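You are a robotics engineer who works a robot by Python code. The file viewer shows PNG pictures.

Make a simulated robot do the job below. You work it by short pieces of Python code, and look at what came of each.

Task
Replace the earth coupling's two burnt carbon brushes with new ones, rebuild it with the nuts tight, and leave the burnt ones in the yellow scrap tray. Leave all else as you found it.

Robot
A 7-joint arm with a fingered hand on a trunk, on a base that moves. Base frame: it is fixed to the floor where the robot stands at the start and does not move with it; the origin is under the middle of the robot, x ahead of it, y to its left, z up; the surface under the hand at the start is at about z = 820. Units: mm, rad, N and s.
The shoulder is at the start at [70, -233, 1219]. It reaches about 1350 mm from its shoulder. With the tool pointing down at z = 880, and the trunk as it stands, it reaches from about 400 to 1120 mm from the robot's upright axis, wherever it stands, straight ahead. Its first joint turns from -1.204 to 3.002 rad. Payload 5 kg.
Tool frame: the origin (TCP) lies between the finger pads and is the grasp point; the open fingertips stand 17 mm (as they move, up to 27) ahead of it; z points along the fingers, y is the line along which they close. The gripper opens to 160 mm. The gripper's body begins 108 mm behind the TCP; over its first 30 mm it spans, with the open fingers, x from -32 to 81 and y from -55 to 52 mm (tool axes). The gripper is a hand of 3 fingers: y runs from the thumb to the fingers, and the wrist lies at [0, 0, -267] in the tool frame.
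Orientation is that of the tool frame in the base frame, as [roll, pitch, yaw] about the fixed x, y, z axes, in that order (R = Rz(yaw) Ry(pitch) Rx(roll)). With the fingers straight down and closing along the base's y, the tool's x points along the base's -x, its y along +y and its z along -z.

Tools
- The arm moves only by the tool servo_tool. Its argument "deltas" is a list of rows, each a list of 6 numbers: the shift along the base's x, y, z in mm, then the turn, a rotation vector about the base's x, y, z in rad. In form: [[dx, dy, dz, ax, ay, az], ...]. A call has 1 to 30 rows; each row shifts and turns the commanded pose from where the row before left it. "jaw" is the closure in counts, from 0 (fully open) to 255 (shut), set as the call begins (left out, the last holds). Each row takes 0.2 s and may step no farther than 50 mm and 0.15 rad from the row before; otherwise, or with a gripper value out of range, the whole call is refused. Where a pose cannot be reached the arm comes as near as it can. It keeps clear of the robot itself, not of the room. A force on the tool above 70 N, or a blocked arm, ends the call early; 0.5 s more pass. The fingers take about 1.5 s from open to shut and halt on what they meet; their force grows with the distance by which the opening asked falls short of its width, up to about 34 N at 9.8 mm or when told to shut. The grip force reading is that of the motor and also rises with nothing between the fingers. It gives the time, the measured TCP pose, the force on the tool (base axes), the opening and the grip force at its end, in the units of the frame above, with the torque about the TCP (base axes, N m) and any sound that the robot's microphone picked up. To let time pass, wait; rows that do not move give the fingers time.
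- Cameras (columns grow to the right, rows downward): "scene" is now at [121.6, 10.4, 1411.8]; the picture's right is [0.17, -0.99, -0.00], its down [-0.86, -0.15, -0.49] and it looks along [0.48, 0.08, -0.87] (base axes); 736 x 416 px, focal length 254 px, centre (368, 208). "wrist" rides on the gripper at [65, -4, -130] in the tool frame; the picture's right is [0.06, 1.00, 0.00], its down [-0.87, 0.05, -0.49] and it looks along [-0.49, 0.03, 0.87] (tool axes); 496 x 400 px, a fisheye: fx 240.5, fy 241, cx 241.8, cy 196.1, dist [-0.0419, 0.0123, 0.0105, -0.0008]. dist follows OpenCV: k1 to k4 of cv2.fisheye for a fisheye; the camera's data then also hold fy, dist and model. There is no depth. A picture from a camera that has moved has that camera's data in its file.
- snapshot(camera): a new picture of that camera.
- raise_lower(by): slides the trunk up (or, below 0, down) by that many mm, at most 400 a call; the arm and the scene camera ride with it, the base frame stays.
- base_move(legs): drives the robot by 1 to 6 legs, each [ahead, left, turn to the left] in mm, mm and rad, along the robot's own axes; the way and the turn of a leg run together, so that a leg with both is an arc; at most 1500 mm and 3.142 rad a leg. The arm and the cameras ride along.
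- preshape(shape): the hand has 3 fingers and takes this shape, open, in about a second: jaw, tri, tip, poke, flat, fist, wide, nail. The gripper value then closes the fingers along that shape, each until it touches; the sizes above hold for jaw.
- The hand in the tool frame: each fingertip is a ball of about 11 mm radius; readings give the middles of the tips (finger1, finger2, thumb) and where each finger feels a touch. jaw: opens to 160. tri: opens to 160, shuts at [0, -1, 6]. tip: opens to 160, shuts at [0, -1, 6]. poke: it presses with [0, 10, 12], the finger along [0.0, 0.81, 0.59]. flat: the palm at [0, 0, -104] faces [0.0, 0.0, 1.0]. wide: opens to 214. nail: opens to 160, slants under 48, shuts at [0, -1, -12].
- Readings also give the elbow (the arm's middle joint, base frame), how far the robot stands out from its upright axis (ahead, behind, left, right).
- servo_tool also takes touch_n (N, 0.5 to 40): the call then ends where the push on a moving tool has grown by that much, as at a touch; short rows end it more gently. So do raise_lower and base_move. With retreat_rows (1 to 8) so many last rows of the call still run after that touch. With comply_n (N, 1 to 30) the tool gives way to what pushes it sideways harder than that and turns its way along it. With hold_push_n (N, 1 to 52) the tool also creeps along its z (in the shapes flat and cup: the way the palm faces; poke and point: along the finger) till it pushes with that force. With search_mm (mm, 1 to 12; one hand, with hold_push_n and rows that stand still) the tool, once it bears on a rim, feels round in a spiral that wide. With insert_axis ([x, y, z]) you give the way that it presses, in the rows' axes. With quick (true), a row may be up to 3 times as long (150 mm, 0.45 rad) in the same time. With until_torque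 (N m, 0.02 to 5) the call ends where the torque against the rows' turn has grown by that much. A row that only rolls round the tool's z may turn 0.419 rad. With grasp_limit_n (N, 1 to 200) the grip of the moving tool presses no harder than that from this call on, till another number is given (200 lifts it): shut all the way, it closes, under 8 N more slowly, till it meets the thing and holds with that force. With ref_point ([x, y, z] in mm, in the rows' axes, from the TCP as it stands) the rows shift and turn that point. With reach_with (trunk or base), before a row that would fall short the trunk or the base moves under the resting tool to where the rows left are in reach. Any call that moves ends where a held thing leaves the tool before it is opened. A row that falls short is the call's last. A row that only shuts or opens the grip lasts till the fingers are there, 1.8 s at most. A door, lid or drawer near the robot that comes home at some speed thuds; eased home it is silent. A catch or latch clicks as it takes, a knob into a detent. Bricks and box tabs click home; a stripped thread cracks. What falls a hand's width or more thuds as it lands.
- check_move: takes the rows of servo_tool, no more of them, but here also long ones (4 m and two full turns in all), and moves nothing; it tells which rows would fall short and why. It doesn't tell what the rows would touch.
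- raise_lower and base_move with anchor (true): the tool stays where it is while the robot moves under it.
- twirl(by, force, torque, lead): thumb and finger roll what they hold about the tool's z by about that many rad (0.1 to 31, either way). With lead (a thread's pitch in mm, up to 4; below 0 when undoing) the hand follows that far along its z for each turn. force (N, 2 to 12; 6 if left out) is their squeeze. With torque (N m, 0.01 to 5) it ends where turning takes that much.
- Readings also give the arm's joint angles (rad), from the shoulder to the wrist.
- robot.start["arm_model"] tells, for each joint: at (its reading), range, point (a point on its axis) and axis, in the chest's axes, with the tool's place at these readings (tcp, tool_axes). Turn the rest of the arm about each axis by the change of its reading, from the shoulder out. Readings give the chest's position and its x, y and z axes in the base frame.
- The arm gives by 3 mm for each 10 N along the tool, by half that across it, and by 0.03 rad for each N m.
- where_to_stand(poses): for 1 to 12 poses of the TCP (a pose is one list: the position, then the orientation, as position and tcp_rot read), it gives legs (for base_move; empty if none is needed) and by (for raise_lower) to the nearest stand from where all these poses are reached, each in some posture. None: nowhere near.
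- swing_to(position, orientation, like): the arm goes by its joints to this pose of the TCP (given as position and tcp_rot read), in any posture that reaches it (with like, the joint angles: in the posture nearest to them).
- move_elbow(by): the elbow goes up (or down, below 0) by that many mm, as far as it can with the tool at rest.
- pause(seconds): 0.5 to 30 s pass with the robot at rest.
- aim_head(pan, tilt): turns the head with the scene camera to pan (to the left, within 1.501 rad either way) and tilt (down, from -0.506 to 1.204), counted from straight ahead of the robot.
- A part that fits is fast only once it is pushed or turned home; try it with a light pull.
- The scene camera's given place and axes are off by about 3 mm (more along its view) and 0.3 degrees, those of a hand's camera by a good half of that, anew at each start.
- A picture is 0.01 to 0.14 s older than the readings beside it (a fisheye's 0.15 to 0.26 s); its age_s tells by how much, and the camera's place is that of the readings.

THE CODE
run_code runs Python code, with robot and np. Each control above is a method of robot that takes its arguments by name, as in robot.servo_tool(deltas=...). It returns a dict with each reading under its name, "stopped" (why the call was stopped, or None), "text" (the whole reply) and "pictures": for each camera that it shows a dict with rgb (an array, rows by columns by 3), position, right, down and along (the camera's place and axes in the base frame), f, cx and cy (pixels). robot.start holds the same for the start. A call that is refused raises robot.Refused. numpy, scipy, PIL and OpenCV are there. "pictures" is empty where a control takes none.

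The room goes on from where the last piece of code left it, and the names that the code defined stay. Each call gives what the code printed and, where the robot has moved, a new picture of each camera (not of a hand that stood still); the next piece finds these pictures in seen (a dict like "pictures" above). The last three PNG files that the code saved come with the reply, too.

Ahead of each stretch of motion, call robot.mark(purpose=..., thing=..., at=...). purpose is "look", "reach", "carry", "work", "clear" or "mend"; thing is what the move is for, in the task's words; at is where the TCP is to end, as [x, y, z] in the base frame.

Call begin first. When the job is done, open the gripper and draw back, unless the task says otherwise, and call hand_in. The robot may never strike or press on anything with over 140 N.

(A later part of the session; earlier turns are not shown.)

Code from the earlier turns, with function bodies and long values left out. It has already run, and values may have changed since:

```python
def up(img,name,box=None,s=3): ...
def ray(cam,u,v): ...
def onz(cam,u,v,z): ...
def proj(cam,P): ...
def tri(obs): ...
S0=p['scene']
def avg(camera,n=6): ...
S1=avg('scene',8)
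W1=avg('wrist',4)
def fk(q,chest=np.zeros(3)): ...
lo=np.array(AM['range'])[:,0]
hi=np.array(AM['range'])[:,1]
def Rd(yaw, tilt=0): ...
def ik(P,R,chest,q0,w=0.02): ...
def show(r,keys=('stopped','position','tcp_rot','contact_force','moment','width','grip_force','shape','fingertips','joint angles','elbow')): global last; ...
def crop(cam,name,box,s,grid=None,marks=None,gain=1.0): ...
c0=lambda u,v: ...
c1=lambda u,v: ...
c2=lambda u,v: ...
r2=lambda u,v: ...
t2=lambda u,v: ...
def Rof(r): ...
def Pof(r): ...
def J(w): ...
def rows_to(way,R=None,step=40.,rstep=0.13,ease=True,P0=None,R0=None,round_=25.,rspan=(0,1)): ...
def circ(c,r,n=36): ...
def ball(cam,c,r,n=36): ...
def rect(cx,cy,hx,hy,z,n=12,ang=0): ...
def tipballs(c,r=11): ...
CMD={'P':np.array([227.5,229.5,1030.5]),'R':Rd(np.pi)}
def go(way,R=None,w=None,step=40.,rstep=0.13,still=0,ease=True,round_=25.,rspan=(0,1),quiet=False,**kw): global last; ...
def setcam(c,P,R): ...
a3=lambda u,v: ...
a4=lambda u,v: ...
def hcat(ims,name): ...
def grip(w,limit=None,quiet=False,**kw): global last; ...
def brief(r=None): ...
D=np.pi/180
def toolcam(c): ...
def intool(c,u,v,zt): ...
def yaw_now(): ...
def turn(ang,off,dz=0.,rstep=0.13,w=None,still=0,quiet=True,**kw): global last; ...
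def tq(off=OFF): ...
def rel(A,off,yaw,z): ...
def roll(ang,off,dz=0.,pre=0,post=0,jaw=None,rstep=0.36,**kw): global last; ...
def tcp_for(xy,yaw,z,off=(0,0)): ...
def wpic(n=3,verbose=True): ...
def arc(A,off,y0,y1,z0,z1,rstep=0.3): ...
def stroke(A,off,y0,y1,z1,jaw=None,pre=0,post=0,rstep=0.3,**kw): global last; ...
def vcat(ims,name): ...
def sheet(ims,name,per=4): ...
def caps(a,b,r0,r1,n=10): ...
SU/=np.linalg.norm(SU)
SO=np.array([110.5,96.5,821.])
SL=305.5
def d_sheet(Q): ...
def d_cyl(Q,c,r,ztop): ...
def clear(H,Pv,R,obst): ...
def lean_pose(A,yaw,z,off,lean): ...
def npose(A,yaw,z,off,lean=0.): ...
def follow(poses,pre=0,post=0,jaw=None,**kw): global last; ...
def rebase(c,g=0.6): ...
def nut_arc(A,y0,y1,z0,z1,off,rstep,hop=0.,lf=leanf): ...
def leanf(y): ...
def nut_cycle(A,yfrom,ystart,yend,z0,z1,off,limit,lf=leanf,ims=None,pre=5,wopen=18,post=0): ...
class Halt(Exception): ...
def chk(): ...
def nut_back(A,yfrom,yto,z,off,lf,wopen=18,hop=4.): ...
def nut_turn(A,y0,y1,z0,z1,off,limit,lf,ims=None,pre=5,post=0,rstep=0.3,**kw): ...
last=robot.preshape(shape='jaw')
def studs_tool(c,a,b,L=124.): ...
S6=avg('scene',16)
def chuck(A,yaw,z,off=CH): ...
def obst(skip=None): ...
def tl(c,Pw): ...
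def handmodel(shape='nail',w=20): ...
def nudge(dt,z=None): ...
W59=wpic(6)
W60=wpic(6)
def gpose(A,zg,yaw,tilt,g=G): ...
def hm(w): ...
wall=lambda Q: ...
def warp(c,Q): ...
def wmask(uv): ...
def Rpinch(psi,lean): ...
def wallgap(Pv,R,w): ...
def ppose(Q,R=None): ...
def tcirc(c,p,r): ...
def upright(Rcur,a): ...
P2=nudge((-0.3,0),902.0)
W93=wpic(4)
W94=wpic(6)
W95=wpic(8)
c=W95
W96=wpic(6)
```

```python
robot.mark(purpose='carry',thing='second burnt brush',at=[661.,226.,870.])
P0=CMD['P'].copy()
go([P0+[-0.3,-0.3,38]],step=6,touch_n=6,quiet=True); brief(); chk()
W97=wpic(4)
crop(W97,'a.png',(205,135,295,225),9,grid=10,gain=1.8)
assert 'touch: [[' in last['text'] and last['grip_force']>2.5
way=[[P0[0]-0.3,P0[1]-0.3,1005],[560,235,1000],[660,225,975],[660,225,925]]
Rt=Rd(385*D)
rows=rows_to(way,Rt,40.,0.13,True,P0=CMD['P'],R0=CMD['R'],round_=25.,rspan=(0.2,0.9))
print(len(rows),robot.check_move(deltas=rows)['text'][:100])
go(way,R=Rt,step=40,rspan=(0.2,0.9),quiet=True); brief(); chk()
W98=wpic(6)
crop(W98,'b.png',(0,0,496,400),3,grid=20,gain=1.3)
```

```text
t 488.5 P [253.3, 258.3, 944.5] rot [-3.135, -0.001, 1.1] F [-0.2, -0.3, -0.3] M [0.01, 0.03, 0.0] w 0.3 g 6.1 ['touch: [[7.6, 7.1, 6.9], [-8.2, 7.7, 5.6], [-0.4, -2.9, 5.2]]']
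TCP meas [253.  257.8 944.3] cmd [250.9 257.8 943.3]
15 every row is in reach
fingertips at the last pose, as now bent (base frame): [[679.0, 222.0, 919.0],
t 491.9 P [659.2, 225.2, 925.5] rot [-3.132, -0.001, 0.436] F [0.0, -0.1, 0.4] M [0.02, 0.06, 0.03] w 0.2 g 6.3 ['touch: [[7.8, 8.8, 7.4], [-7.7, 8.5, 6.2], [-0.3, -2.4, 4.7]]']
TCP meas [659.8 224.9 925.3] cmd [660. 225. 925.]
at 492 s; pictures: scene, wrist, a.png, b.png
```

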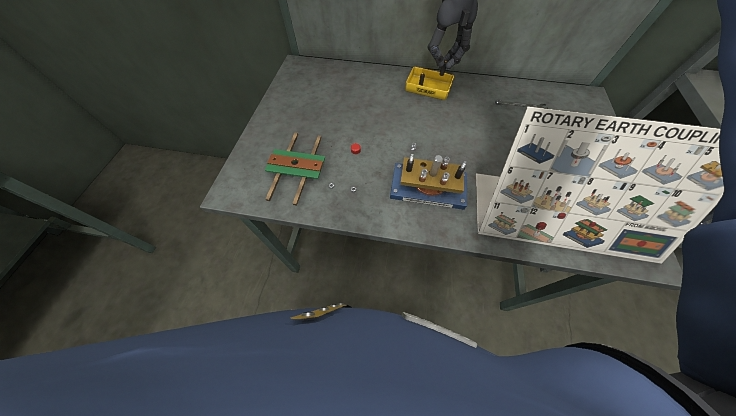

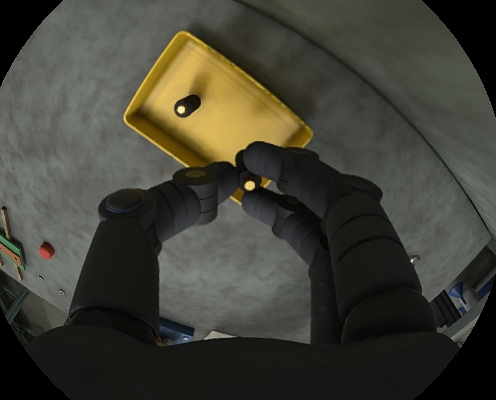

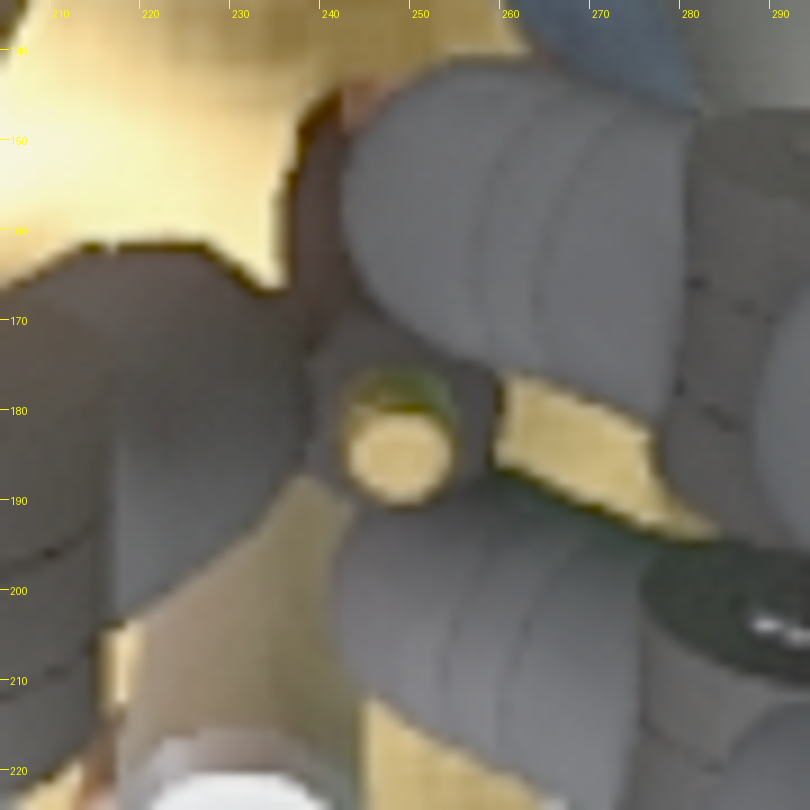

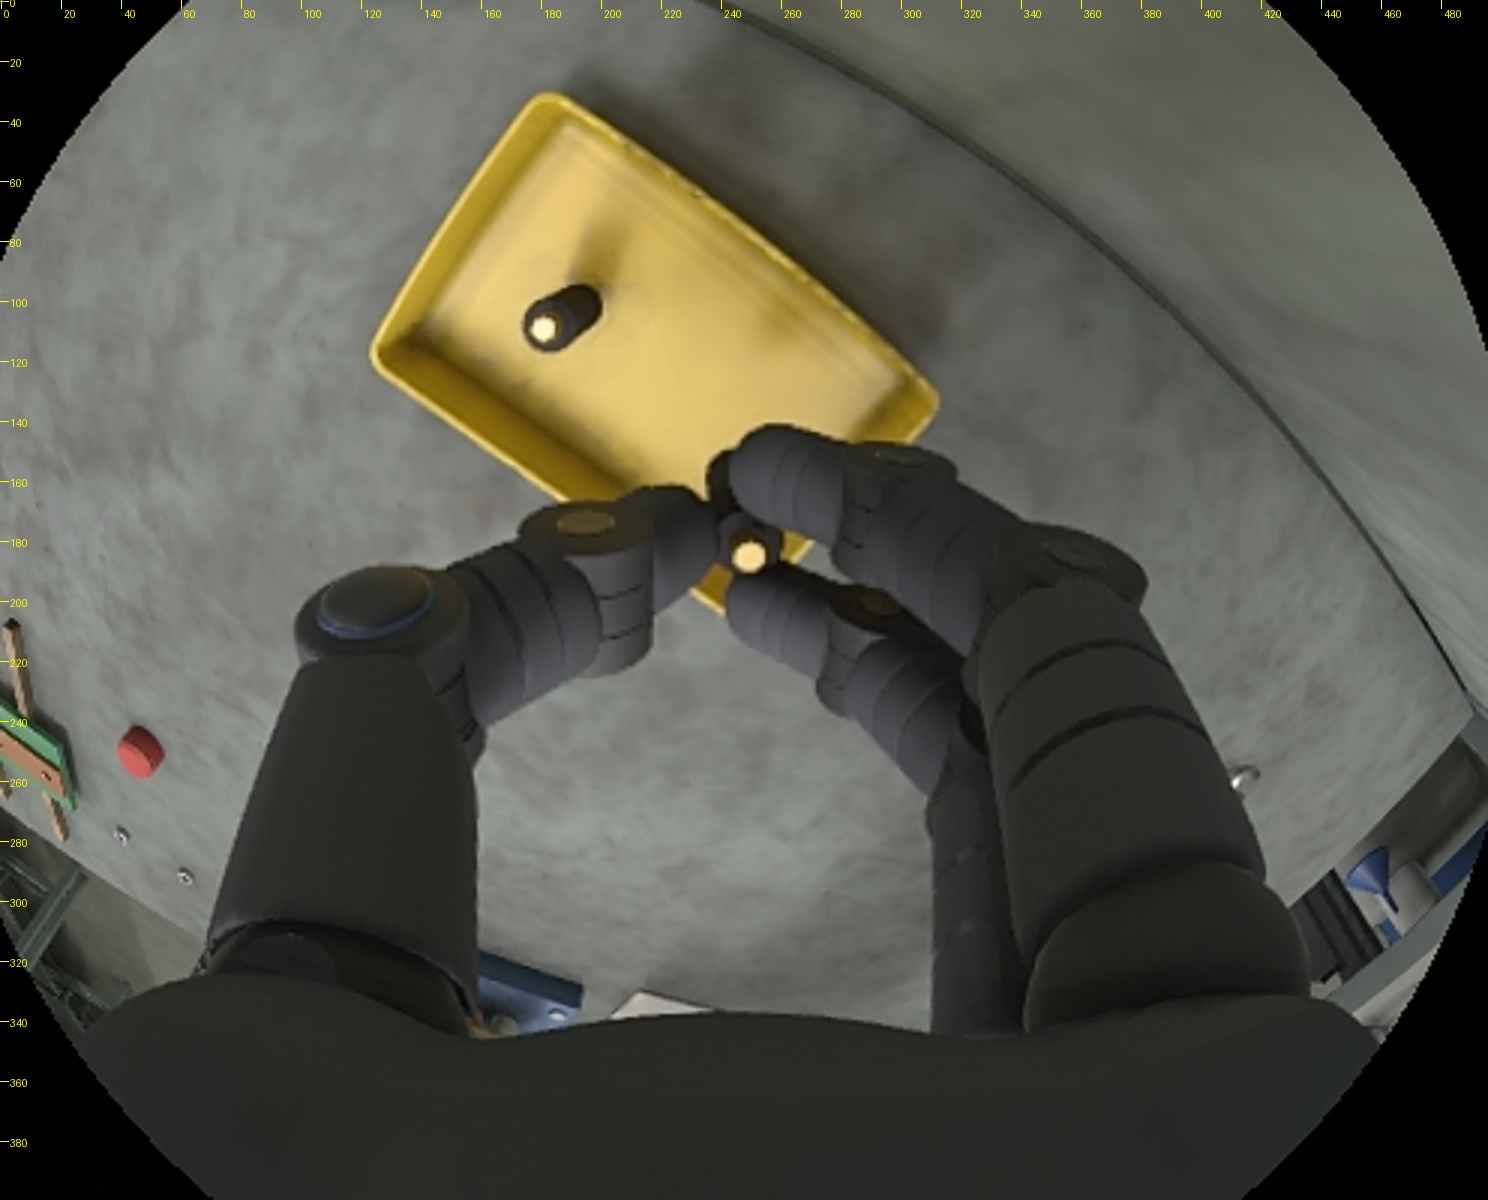

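```python
go([[660,231,900],[660,231,878]],step=14,round_=8,quiet=True); chk()
go([[660,231,864]],step=2.2,ease=False,touch_n=1.3,quiet=True); brief()
zc=Pof(last)[2]; CMD['P']=np.array([660,231,zc-0.5])
assert zc<874
robot.mark(purpose='clear',thing='second burnt brush',at=[660.,231.,915.])
grip(24,quiet=True); brief()
W99=wpic(4)
crop(W99,'b.png',(100,20,400,280),5,grid=20,gain=1.3)
for nm in ('S0','S1','S2','S4','S5','W0','W1','W2'):
    c=globals()[nm]; print(nm,np.round(c['position']),proj(c,[365,-302,840]).round(1))
```

```text
t 495.1 P [660.7, 233.7, 870.6] rot [-3.132, -0.003, 0.436] F [0.6, 0.0, -0.2] M [0.02, -0.01, -0.01] w 0.2 g 6.2 ['touch: [[8.5, 6.9, 7.1], [-7.1, 6.9, 5.7], [-0.4, -2.3, 4.7]]', "stopped in row 6: the force on the tool changed by as much as was asked; the commanded pose now lies on the row's line, as far along as the tool got"]
t 496.9 P [660.1, 232.7, 872.0] rot [-3.132, -0.003, 0.436] F [-0.1, 0.3, -0.4] M [-0.01, 0.03, 0.01] w 25.8 g 0.1 ['mean force: [-0.17, -0.1, -0.06]']
TCP meas [660.6 232.1 872. ] cmd [660.  231.  870.1]
S0 [ 122.   10. 1412.] [518.4 258.2]
S1 [ -49.   10. 1412.] [510.8 197. ]
S2 [-192.  322. 1412.] [623.1 171.4]
S4 [-192.  325. 1416.] [622.  172.7]
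S5 [-194.  321. 1417.] [621.1 172.2]
W0 [ 569.  279. 1224.] [-8.7 20.7]
W1 [ 399.  279. 1224.] [-3.2 90. ]
W2 [ 399.  276. 1224.] [-3.2 88.2]
at 497 s; pictures: scene, wrist, b.png
```

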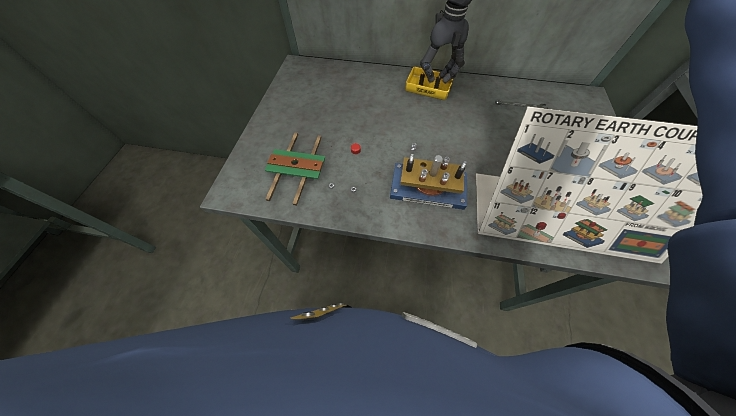

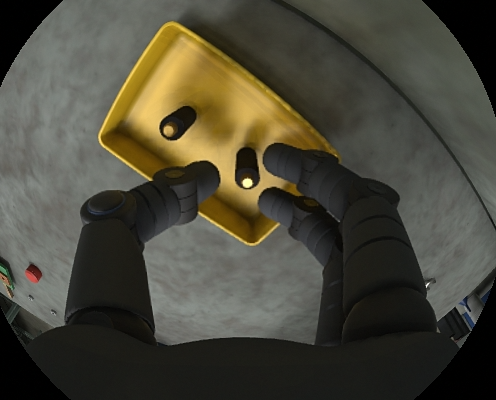

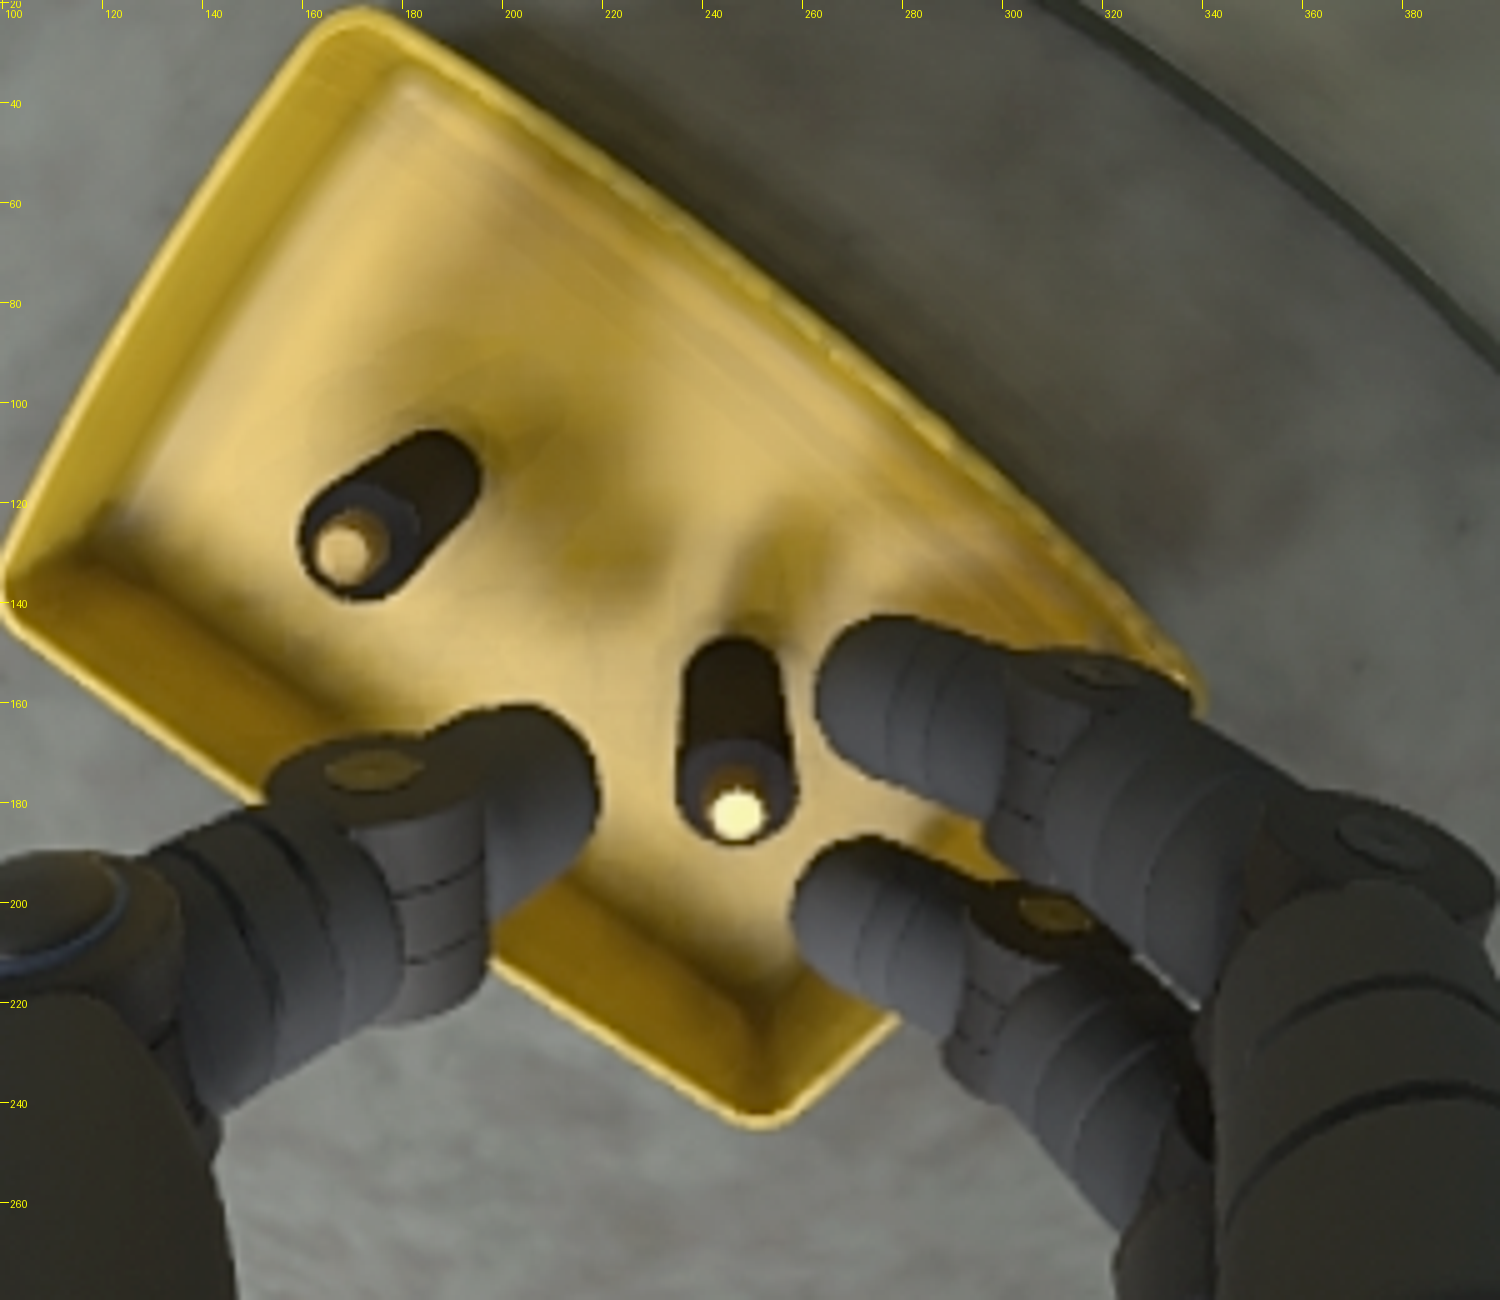

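```python
crop(S0,'a.png',(420,180,620,330),7,grid=10,gain=1.3,marks=[circ((365,-302,820),8),circ((365,-302,860),8)])
crop(W1,'b.png',(0,30,120,200),8,grid=10,gain=1.5,marks=[circ((365,-302,820),8),circ((365,-302,860),8)])
chest=np.array(last['chest position']); q=np.array(last['joint angles']); print(q,chest,last['elbow'])
def armclear(pts):
    out=[]
    for (a,b,r) in ((pts[1],pts[3],65),(pts[3],pts[5],55)):
        Q=a+np.linspace(0,1,30)[:,None]*(b-a); out.append(round(float(d_sheet(Q).min()-r),0))
    return out
for Pv,yw in (((660,231,940),385),((560,0,960),380),((460,-200,960),372),((385,-300,930),365),((365,-302,863),365)):
    q,e=ik(np.array(Pv,float),Rd(yw*D),chest,q); p,R,pts=fk(q,chest)
    print(Pv,q.round(2),round(e,1),pts[3].round(),pts[5].round(),armclear(pts),clear(hm(24),np.array(Pv,float),Rd(yw*D),dict(sheet=d_sheet)))
print(lo,hi,SO,SU,SL)
```

```text
[ 1.862  0.192 -2.208  1.126 -1.148  0.501 -2.62 ] [-308.7  309.8 1220. ] [297.1, 8.0, 1357.7]
(660, 231, 940) [ 1.97  0.13 -2.34  1.12 -1.08  0.66 -2.58] 0.0 [ 281.   30. 1417.] [ 660.  231. 1207.] [237.0, 244.0] {'sheet': (366.7, 'box')}
(560, 0, 960) [ 2.09  0.56 -2.31  1.5  -1.16  0.47 -2.62] 0.0 [ 192. -199. 1445.] [ 560.    0. 1227.] [284.0, 218.0] {'sheet': (244.0, 'box')}
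(460, -200, 960) [ 2.2   0.91 -2.35  1.64 -1.29  0.35 -2.72] 0.0 [  66. -350. 1414.] [ 460. -200. 1227.] [316.0, 157.0] {'sheet': (143.6, 'box')}
(385, -300, 930) [ 2.22  1.14 -2.34  1.69 -1.38  0.24 -2.75] 0.0 [ -21. -421. 1358.] [ 385. -300. 1197.] [335.0, 93.0] {'sheet': (69.4, 'box')}
(365, -302, 863) [ 2.06  1.21 -2.23  1.72 -1.35  0.14 -2.75] 0.0 [ -32. -437. 1309.] [ 365. -302. 1130.] [317.0, 27.0] {'sheet': (60.7, 'palm')}
[-1.152 -0.401 -2.566  0.035 -1.466 -2.007 -3.002] [2.967 2.566 2.566 2.513 1.466 2.007 3.002] [110.5  96.5 821. ] [0.498 0.    0.867] 305.5
at 497 s; pictures: a.png, b.png
```

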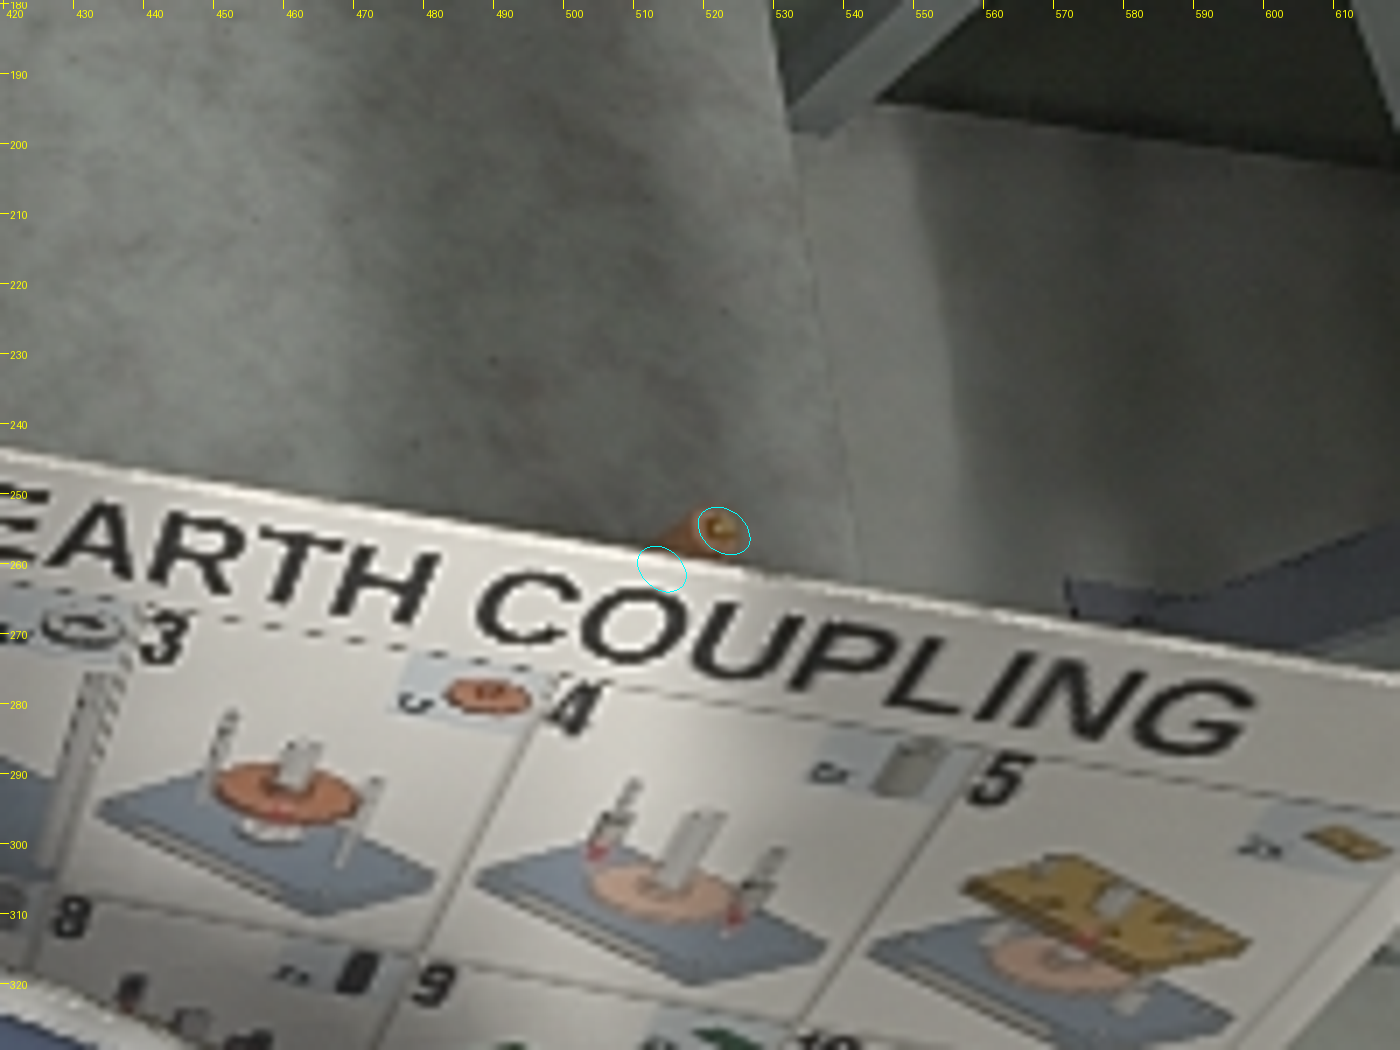

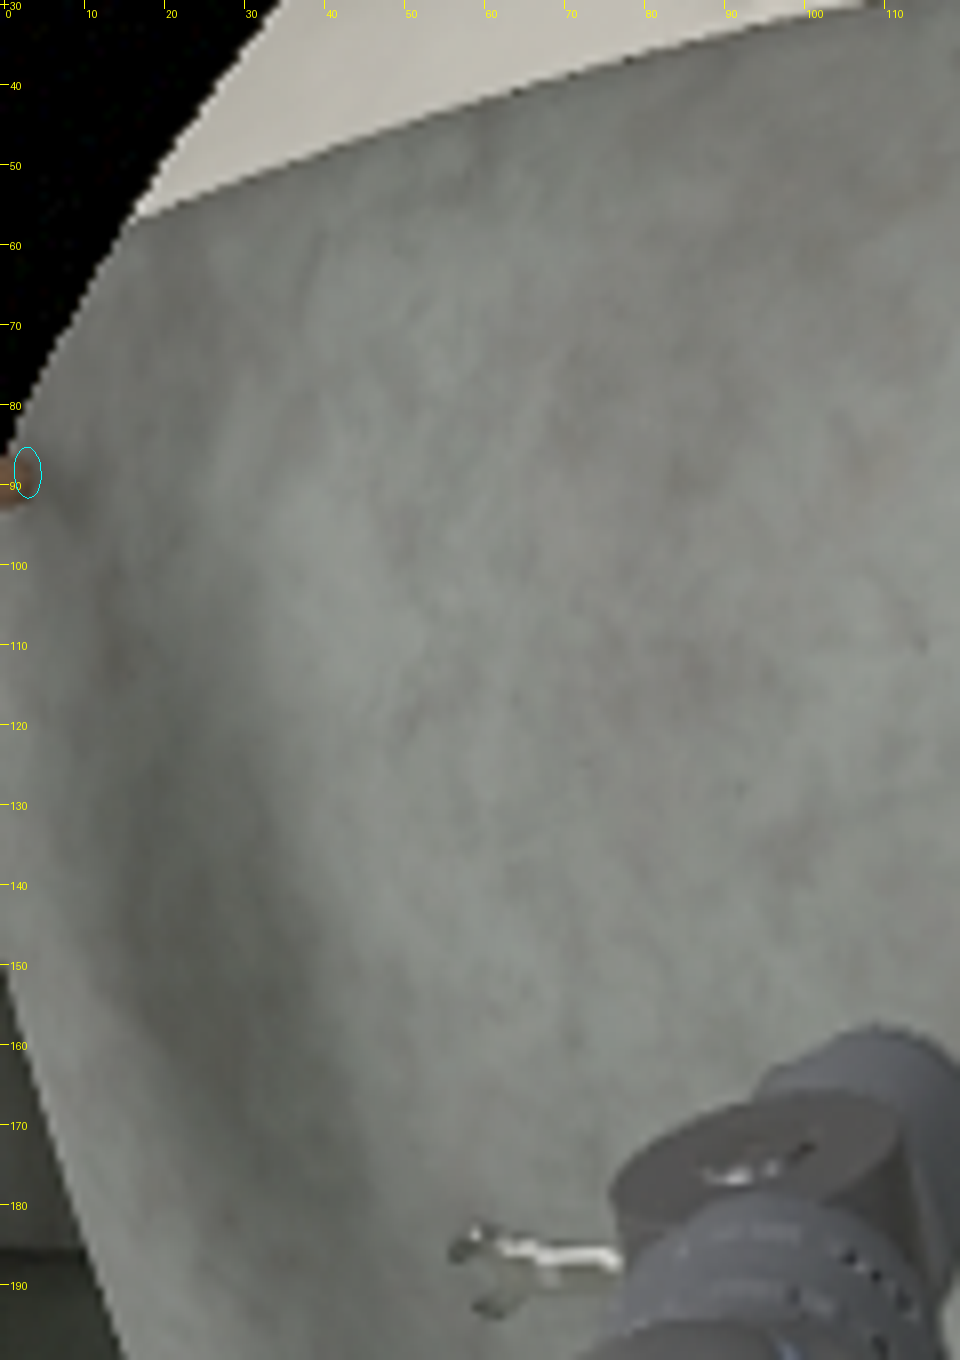

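```python
crop(S0,'a.png',(368,0,736,416),4,grid=20,gain=1.6)
crop(S1,'b.png',(368,0,736,416),4,grid=20,gain=1.6)
crop(S6,'c.png',(520,0,736,330),5,grid=20,gain=1.6)
```

```text
at 497 s; pictures: a.png, b.png, c.png
```

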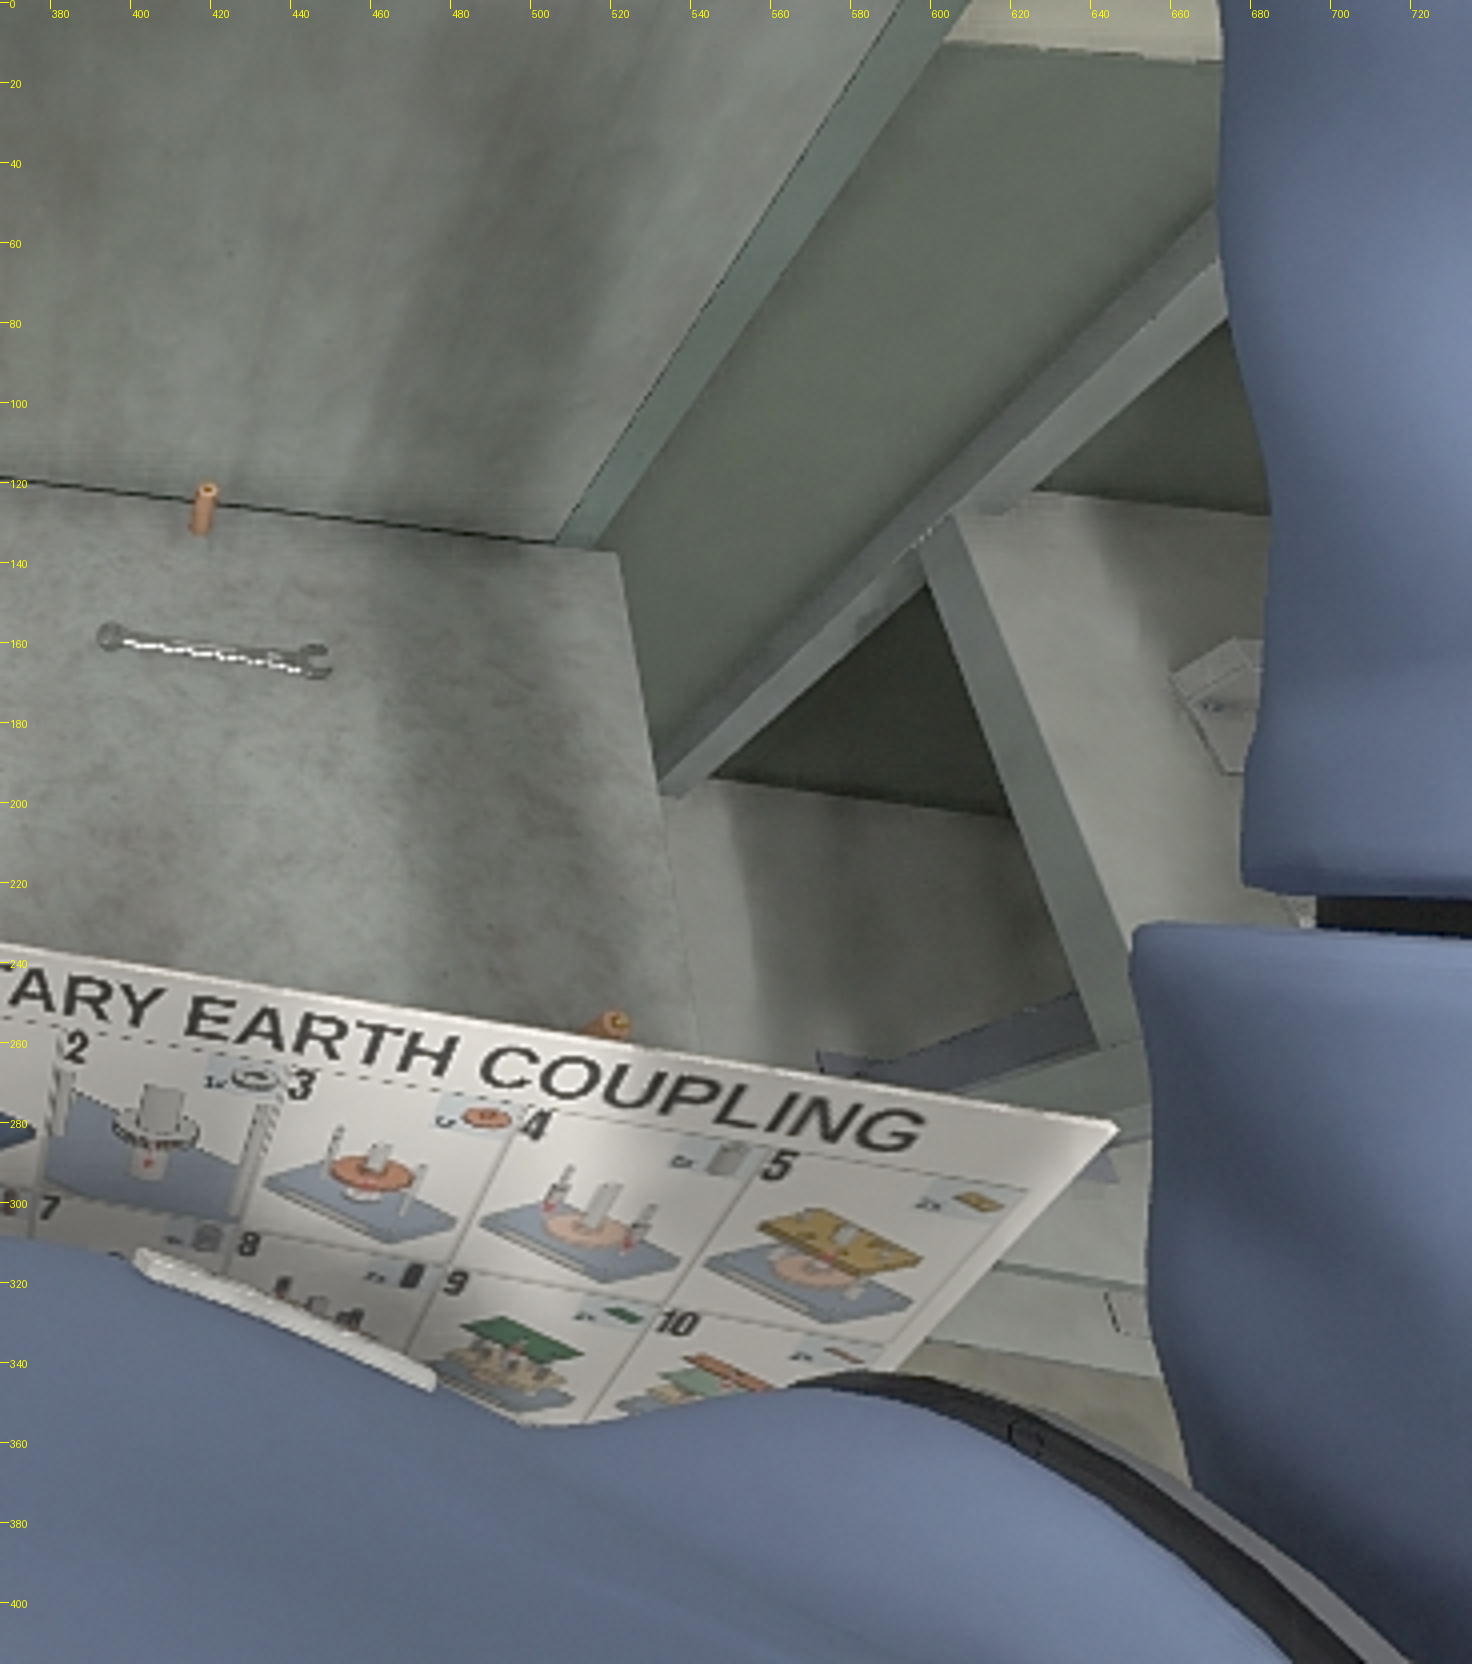

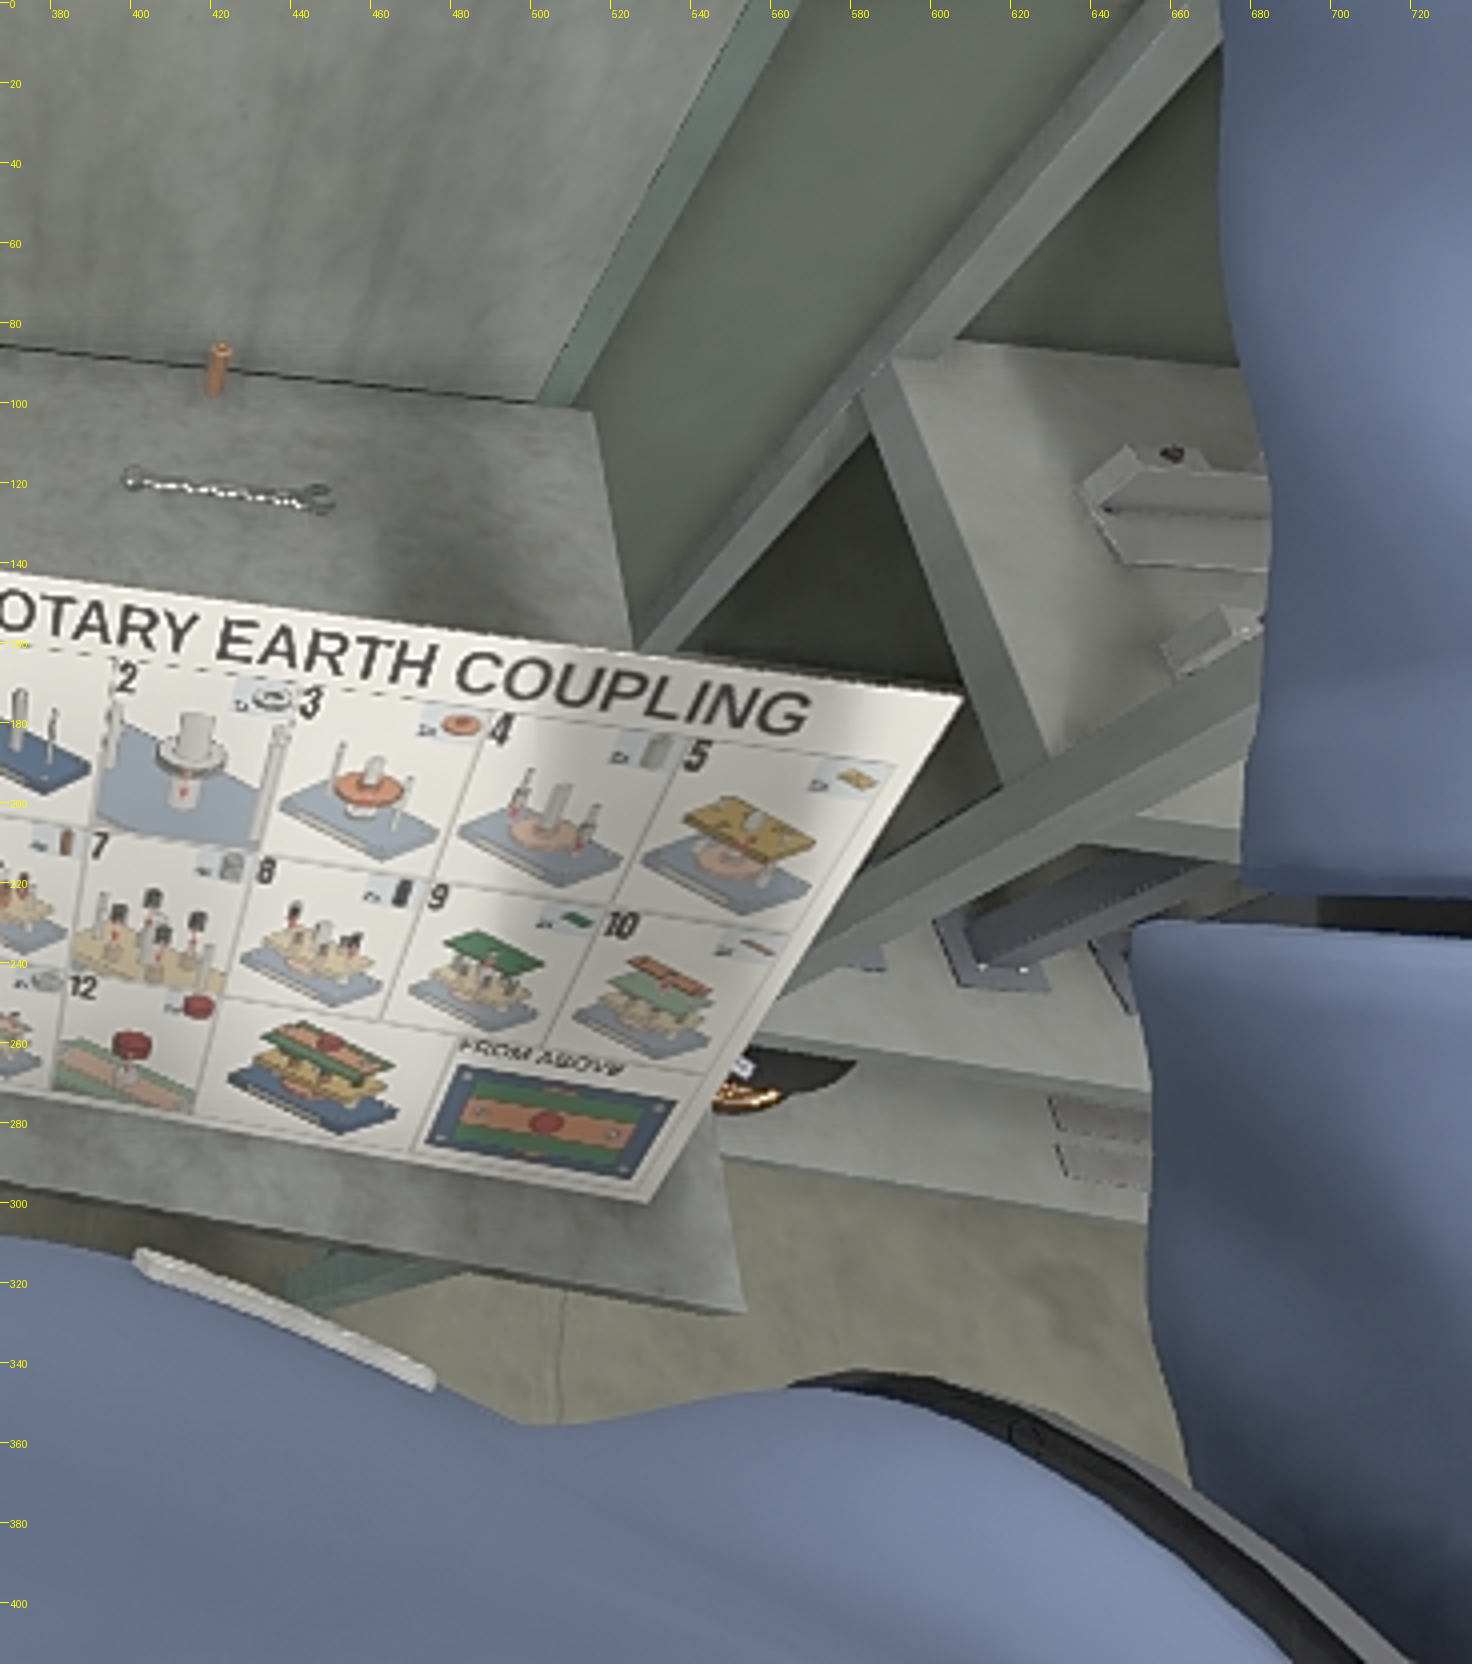

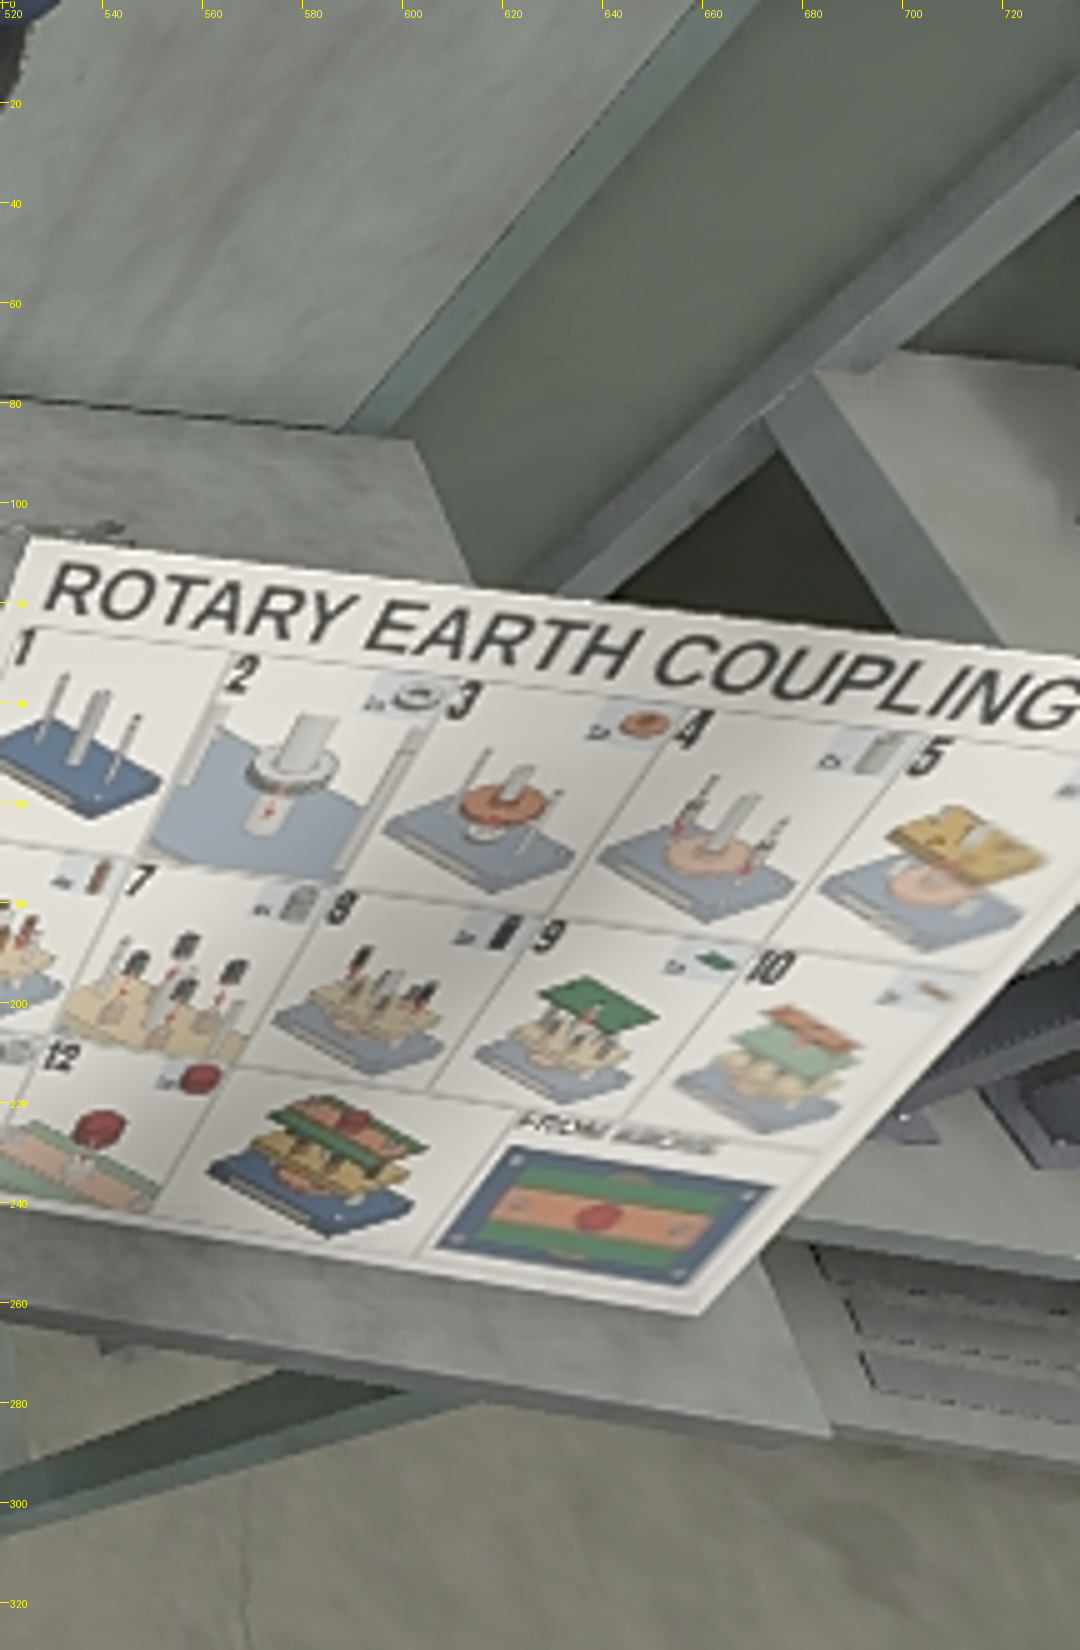

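```python
print(tri([(S0,606,129),(S1,590,90),(S6,683.5,74.5)]))
p,_=tri([(S0,606,129),(S1,590,90),(S6,683.5,74.5)])
print(onz(S1,630,188,p[2]),onz(S1,645,203,p[2]))
print(onz(S0,522,137,820.7),onz(S1,554,327,820.7))
NB2=np.array([366.5,-301.])
Pg,Rg=gpose(NB2,856,365*D,0,np.array([0,3.8,6.3])); print(Pg)
way=[[660,231,925],[560,30,950],[420,-240,950],[Pg[0]+10,Pg[1],925]]
rows=rows_to(way,Rg,40.,0.13,True,P0=CMD['P'],R0=CMD['R'],round_=25.,rspan=(0.1,0.8))
print(len(rows),robot.check_move(deltas=rows+[[-10,0,-62,0,0,0]])['text'][:300])
```

```text
(array([ 754.427, -543.836,  909.82 ]), [0.2, 0.2, 0.3])
[ 387.958 -545.324  909.82 ] [ 349.49  -565.565  909.82 ]
[ 785.185 -370.445  820.7  ] [  60.606 -369.264  820.7  ]
[ 367.359 -295.906  862.3  ]
18 every row is in reach
fingertips at the last pose, as now bent (base frame): [[384.0, -316.0, 858.0], [355.0, -319.0, 858.0], [365.0, -271.0, 860.0]]
at 497 s; pictures: scene, wrist
```

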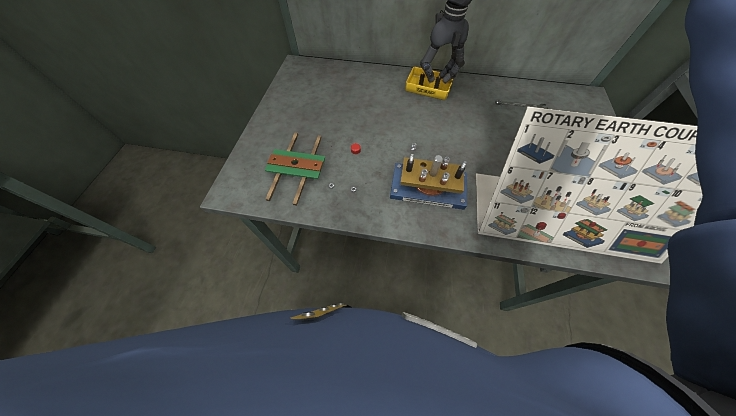

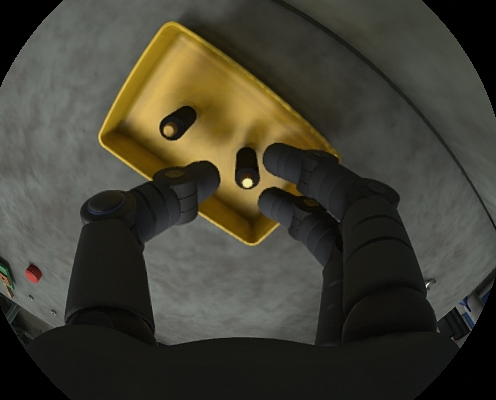

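```python
go([[660,231,900]],step=14,quiet=True); chk()
robot.mark(purpose='reach',thing='second new brush',at=[float(x) for x in Pg])
go([[660,231,930],[560,30,950],[420,-240,950],[Pg[0]+10,Pg[1],925]],R=Rg,w=24,step=40,rspan=(0.1,0.8),quiet=True); brief(); chk()
print(last['elbow'],last['joint angles'])
q=np.array(last['joint angles']); chest=np.array(last['chest position']); p,R,pts=fk(q,chest); print(armclear(pts))
W100=wpic(6); c=W100
crop(W100,'a.png',(0,0,496,400),3,grid=20,gain=1.3,marks=[circ(np.r_[NB2,z],8) for z in (820.7,860.5)])
S10=avg('scene',4); crop(S10,'b.png',(500,0,736,260),5,grid=20,gain=1.5)
```

```text
t 502.2 P [377.9, -295.5, 925.4] rot [-3.136, 0.0, 0.09] F [0.0, 0.1, -0.2] M [0.01, 0.0, 0.0] w 25.8 g 0.1 []
[-28.1, -418.0, 1365.0] [2.281, 1.152, -2.4, 1.733, -1.363, 0.239, -2.73]
[353.0, 91.0]
TCP meas [ 378.7 -296.6  925.4] cmd [ 377.4 -295.9  925. ]
at 502 s; pictures: scene, wrist, a.png, b.png
```

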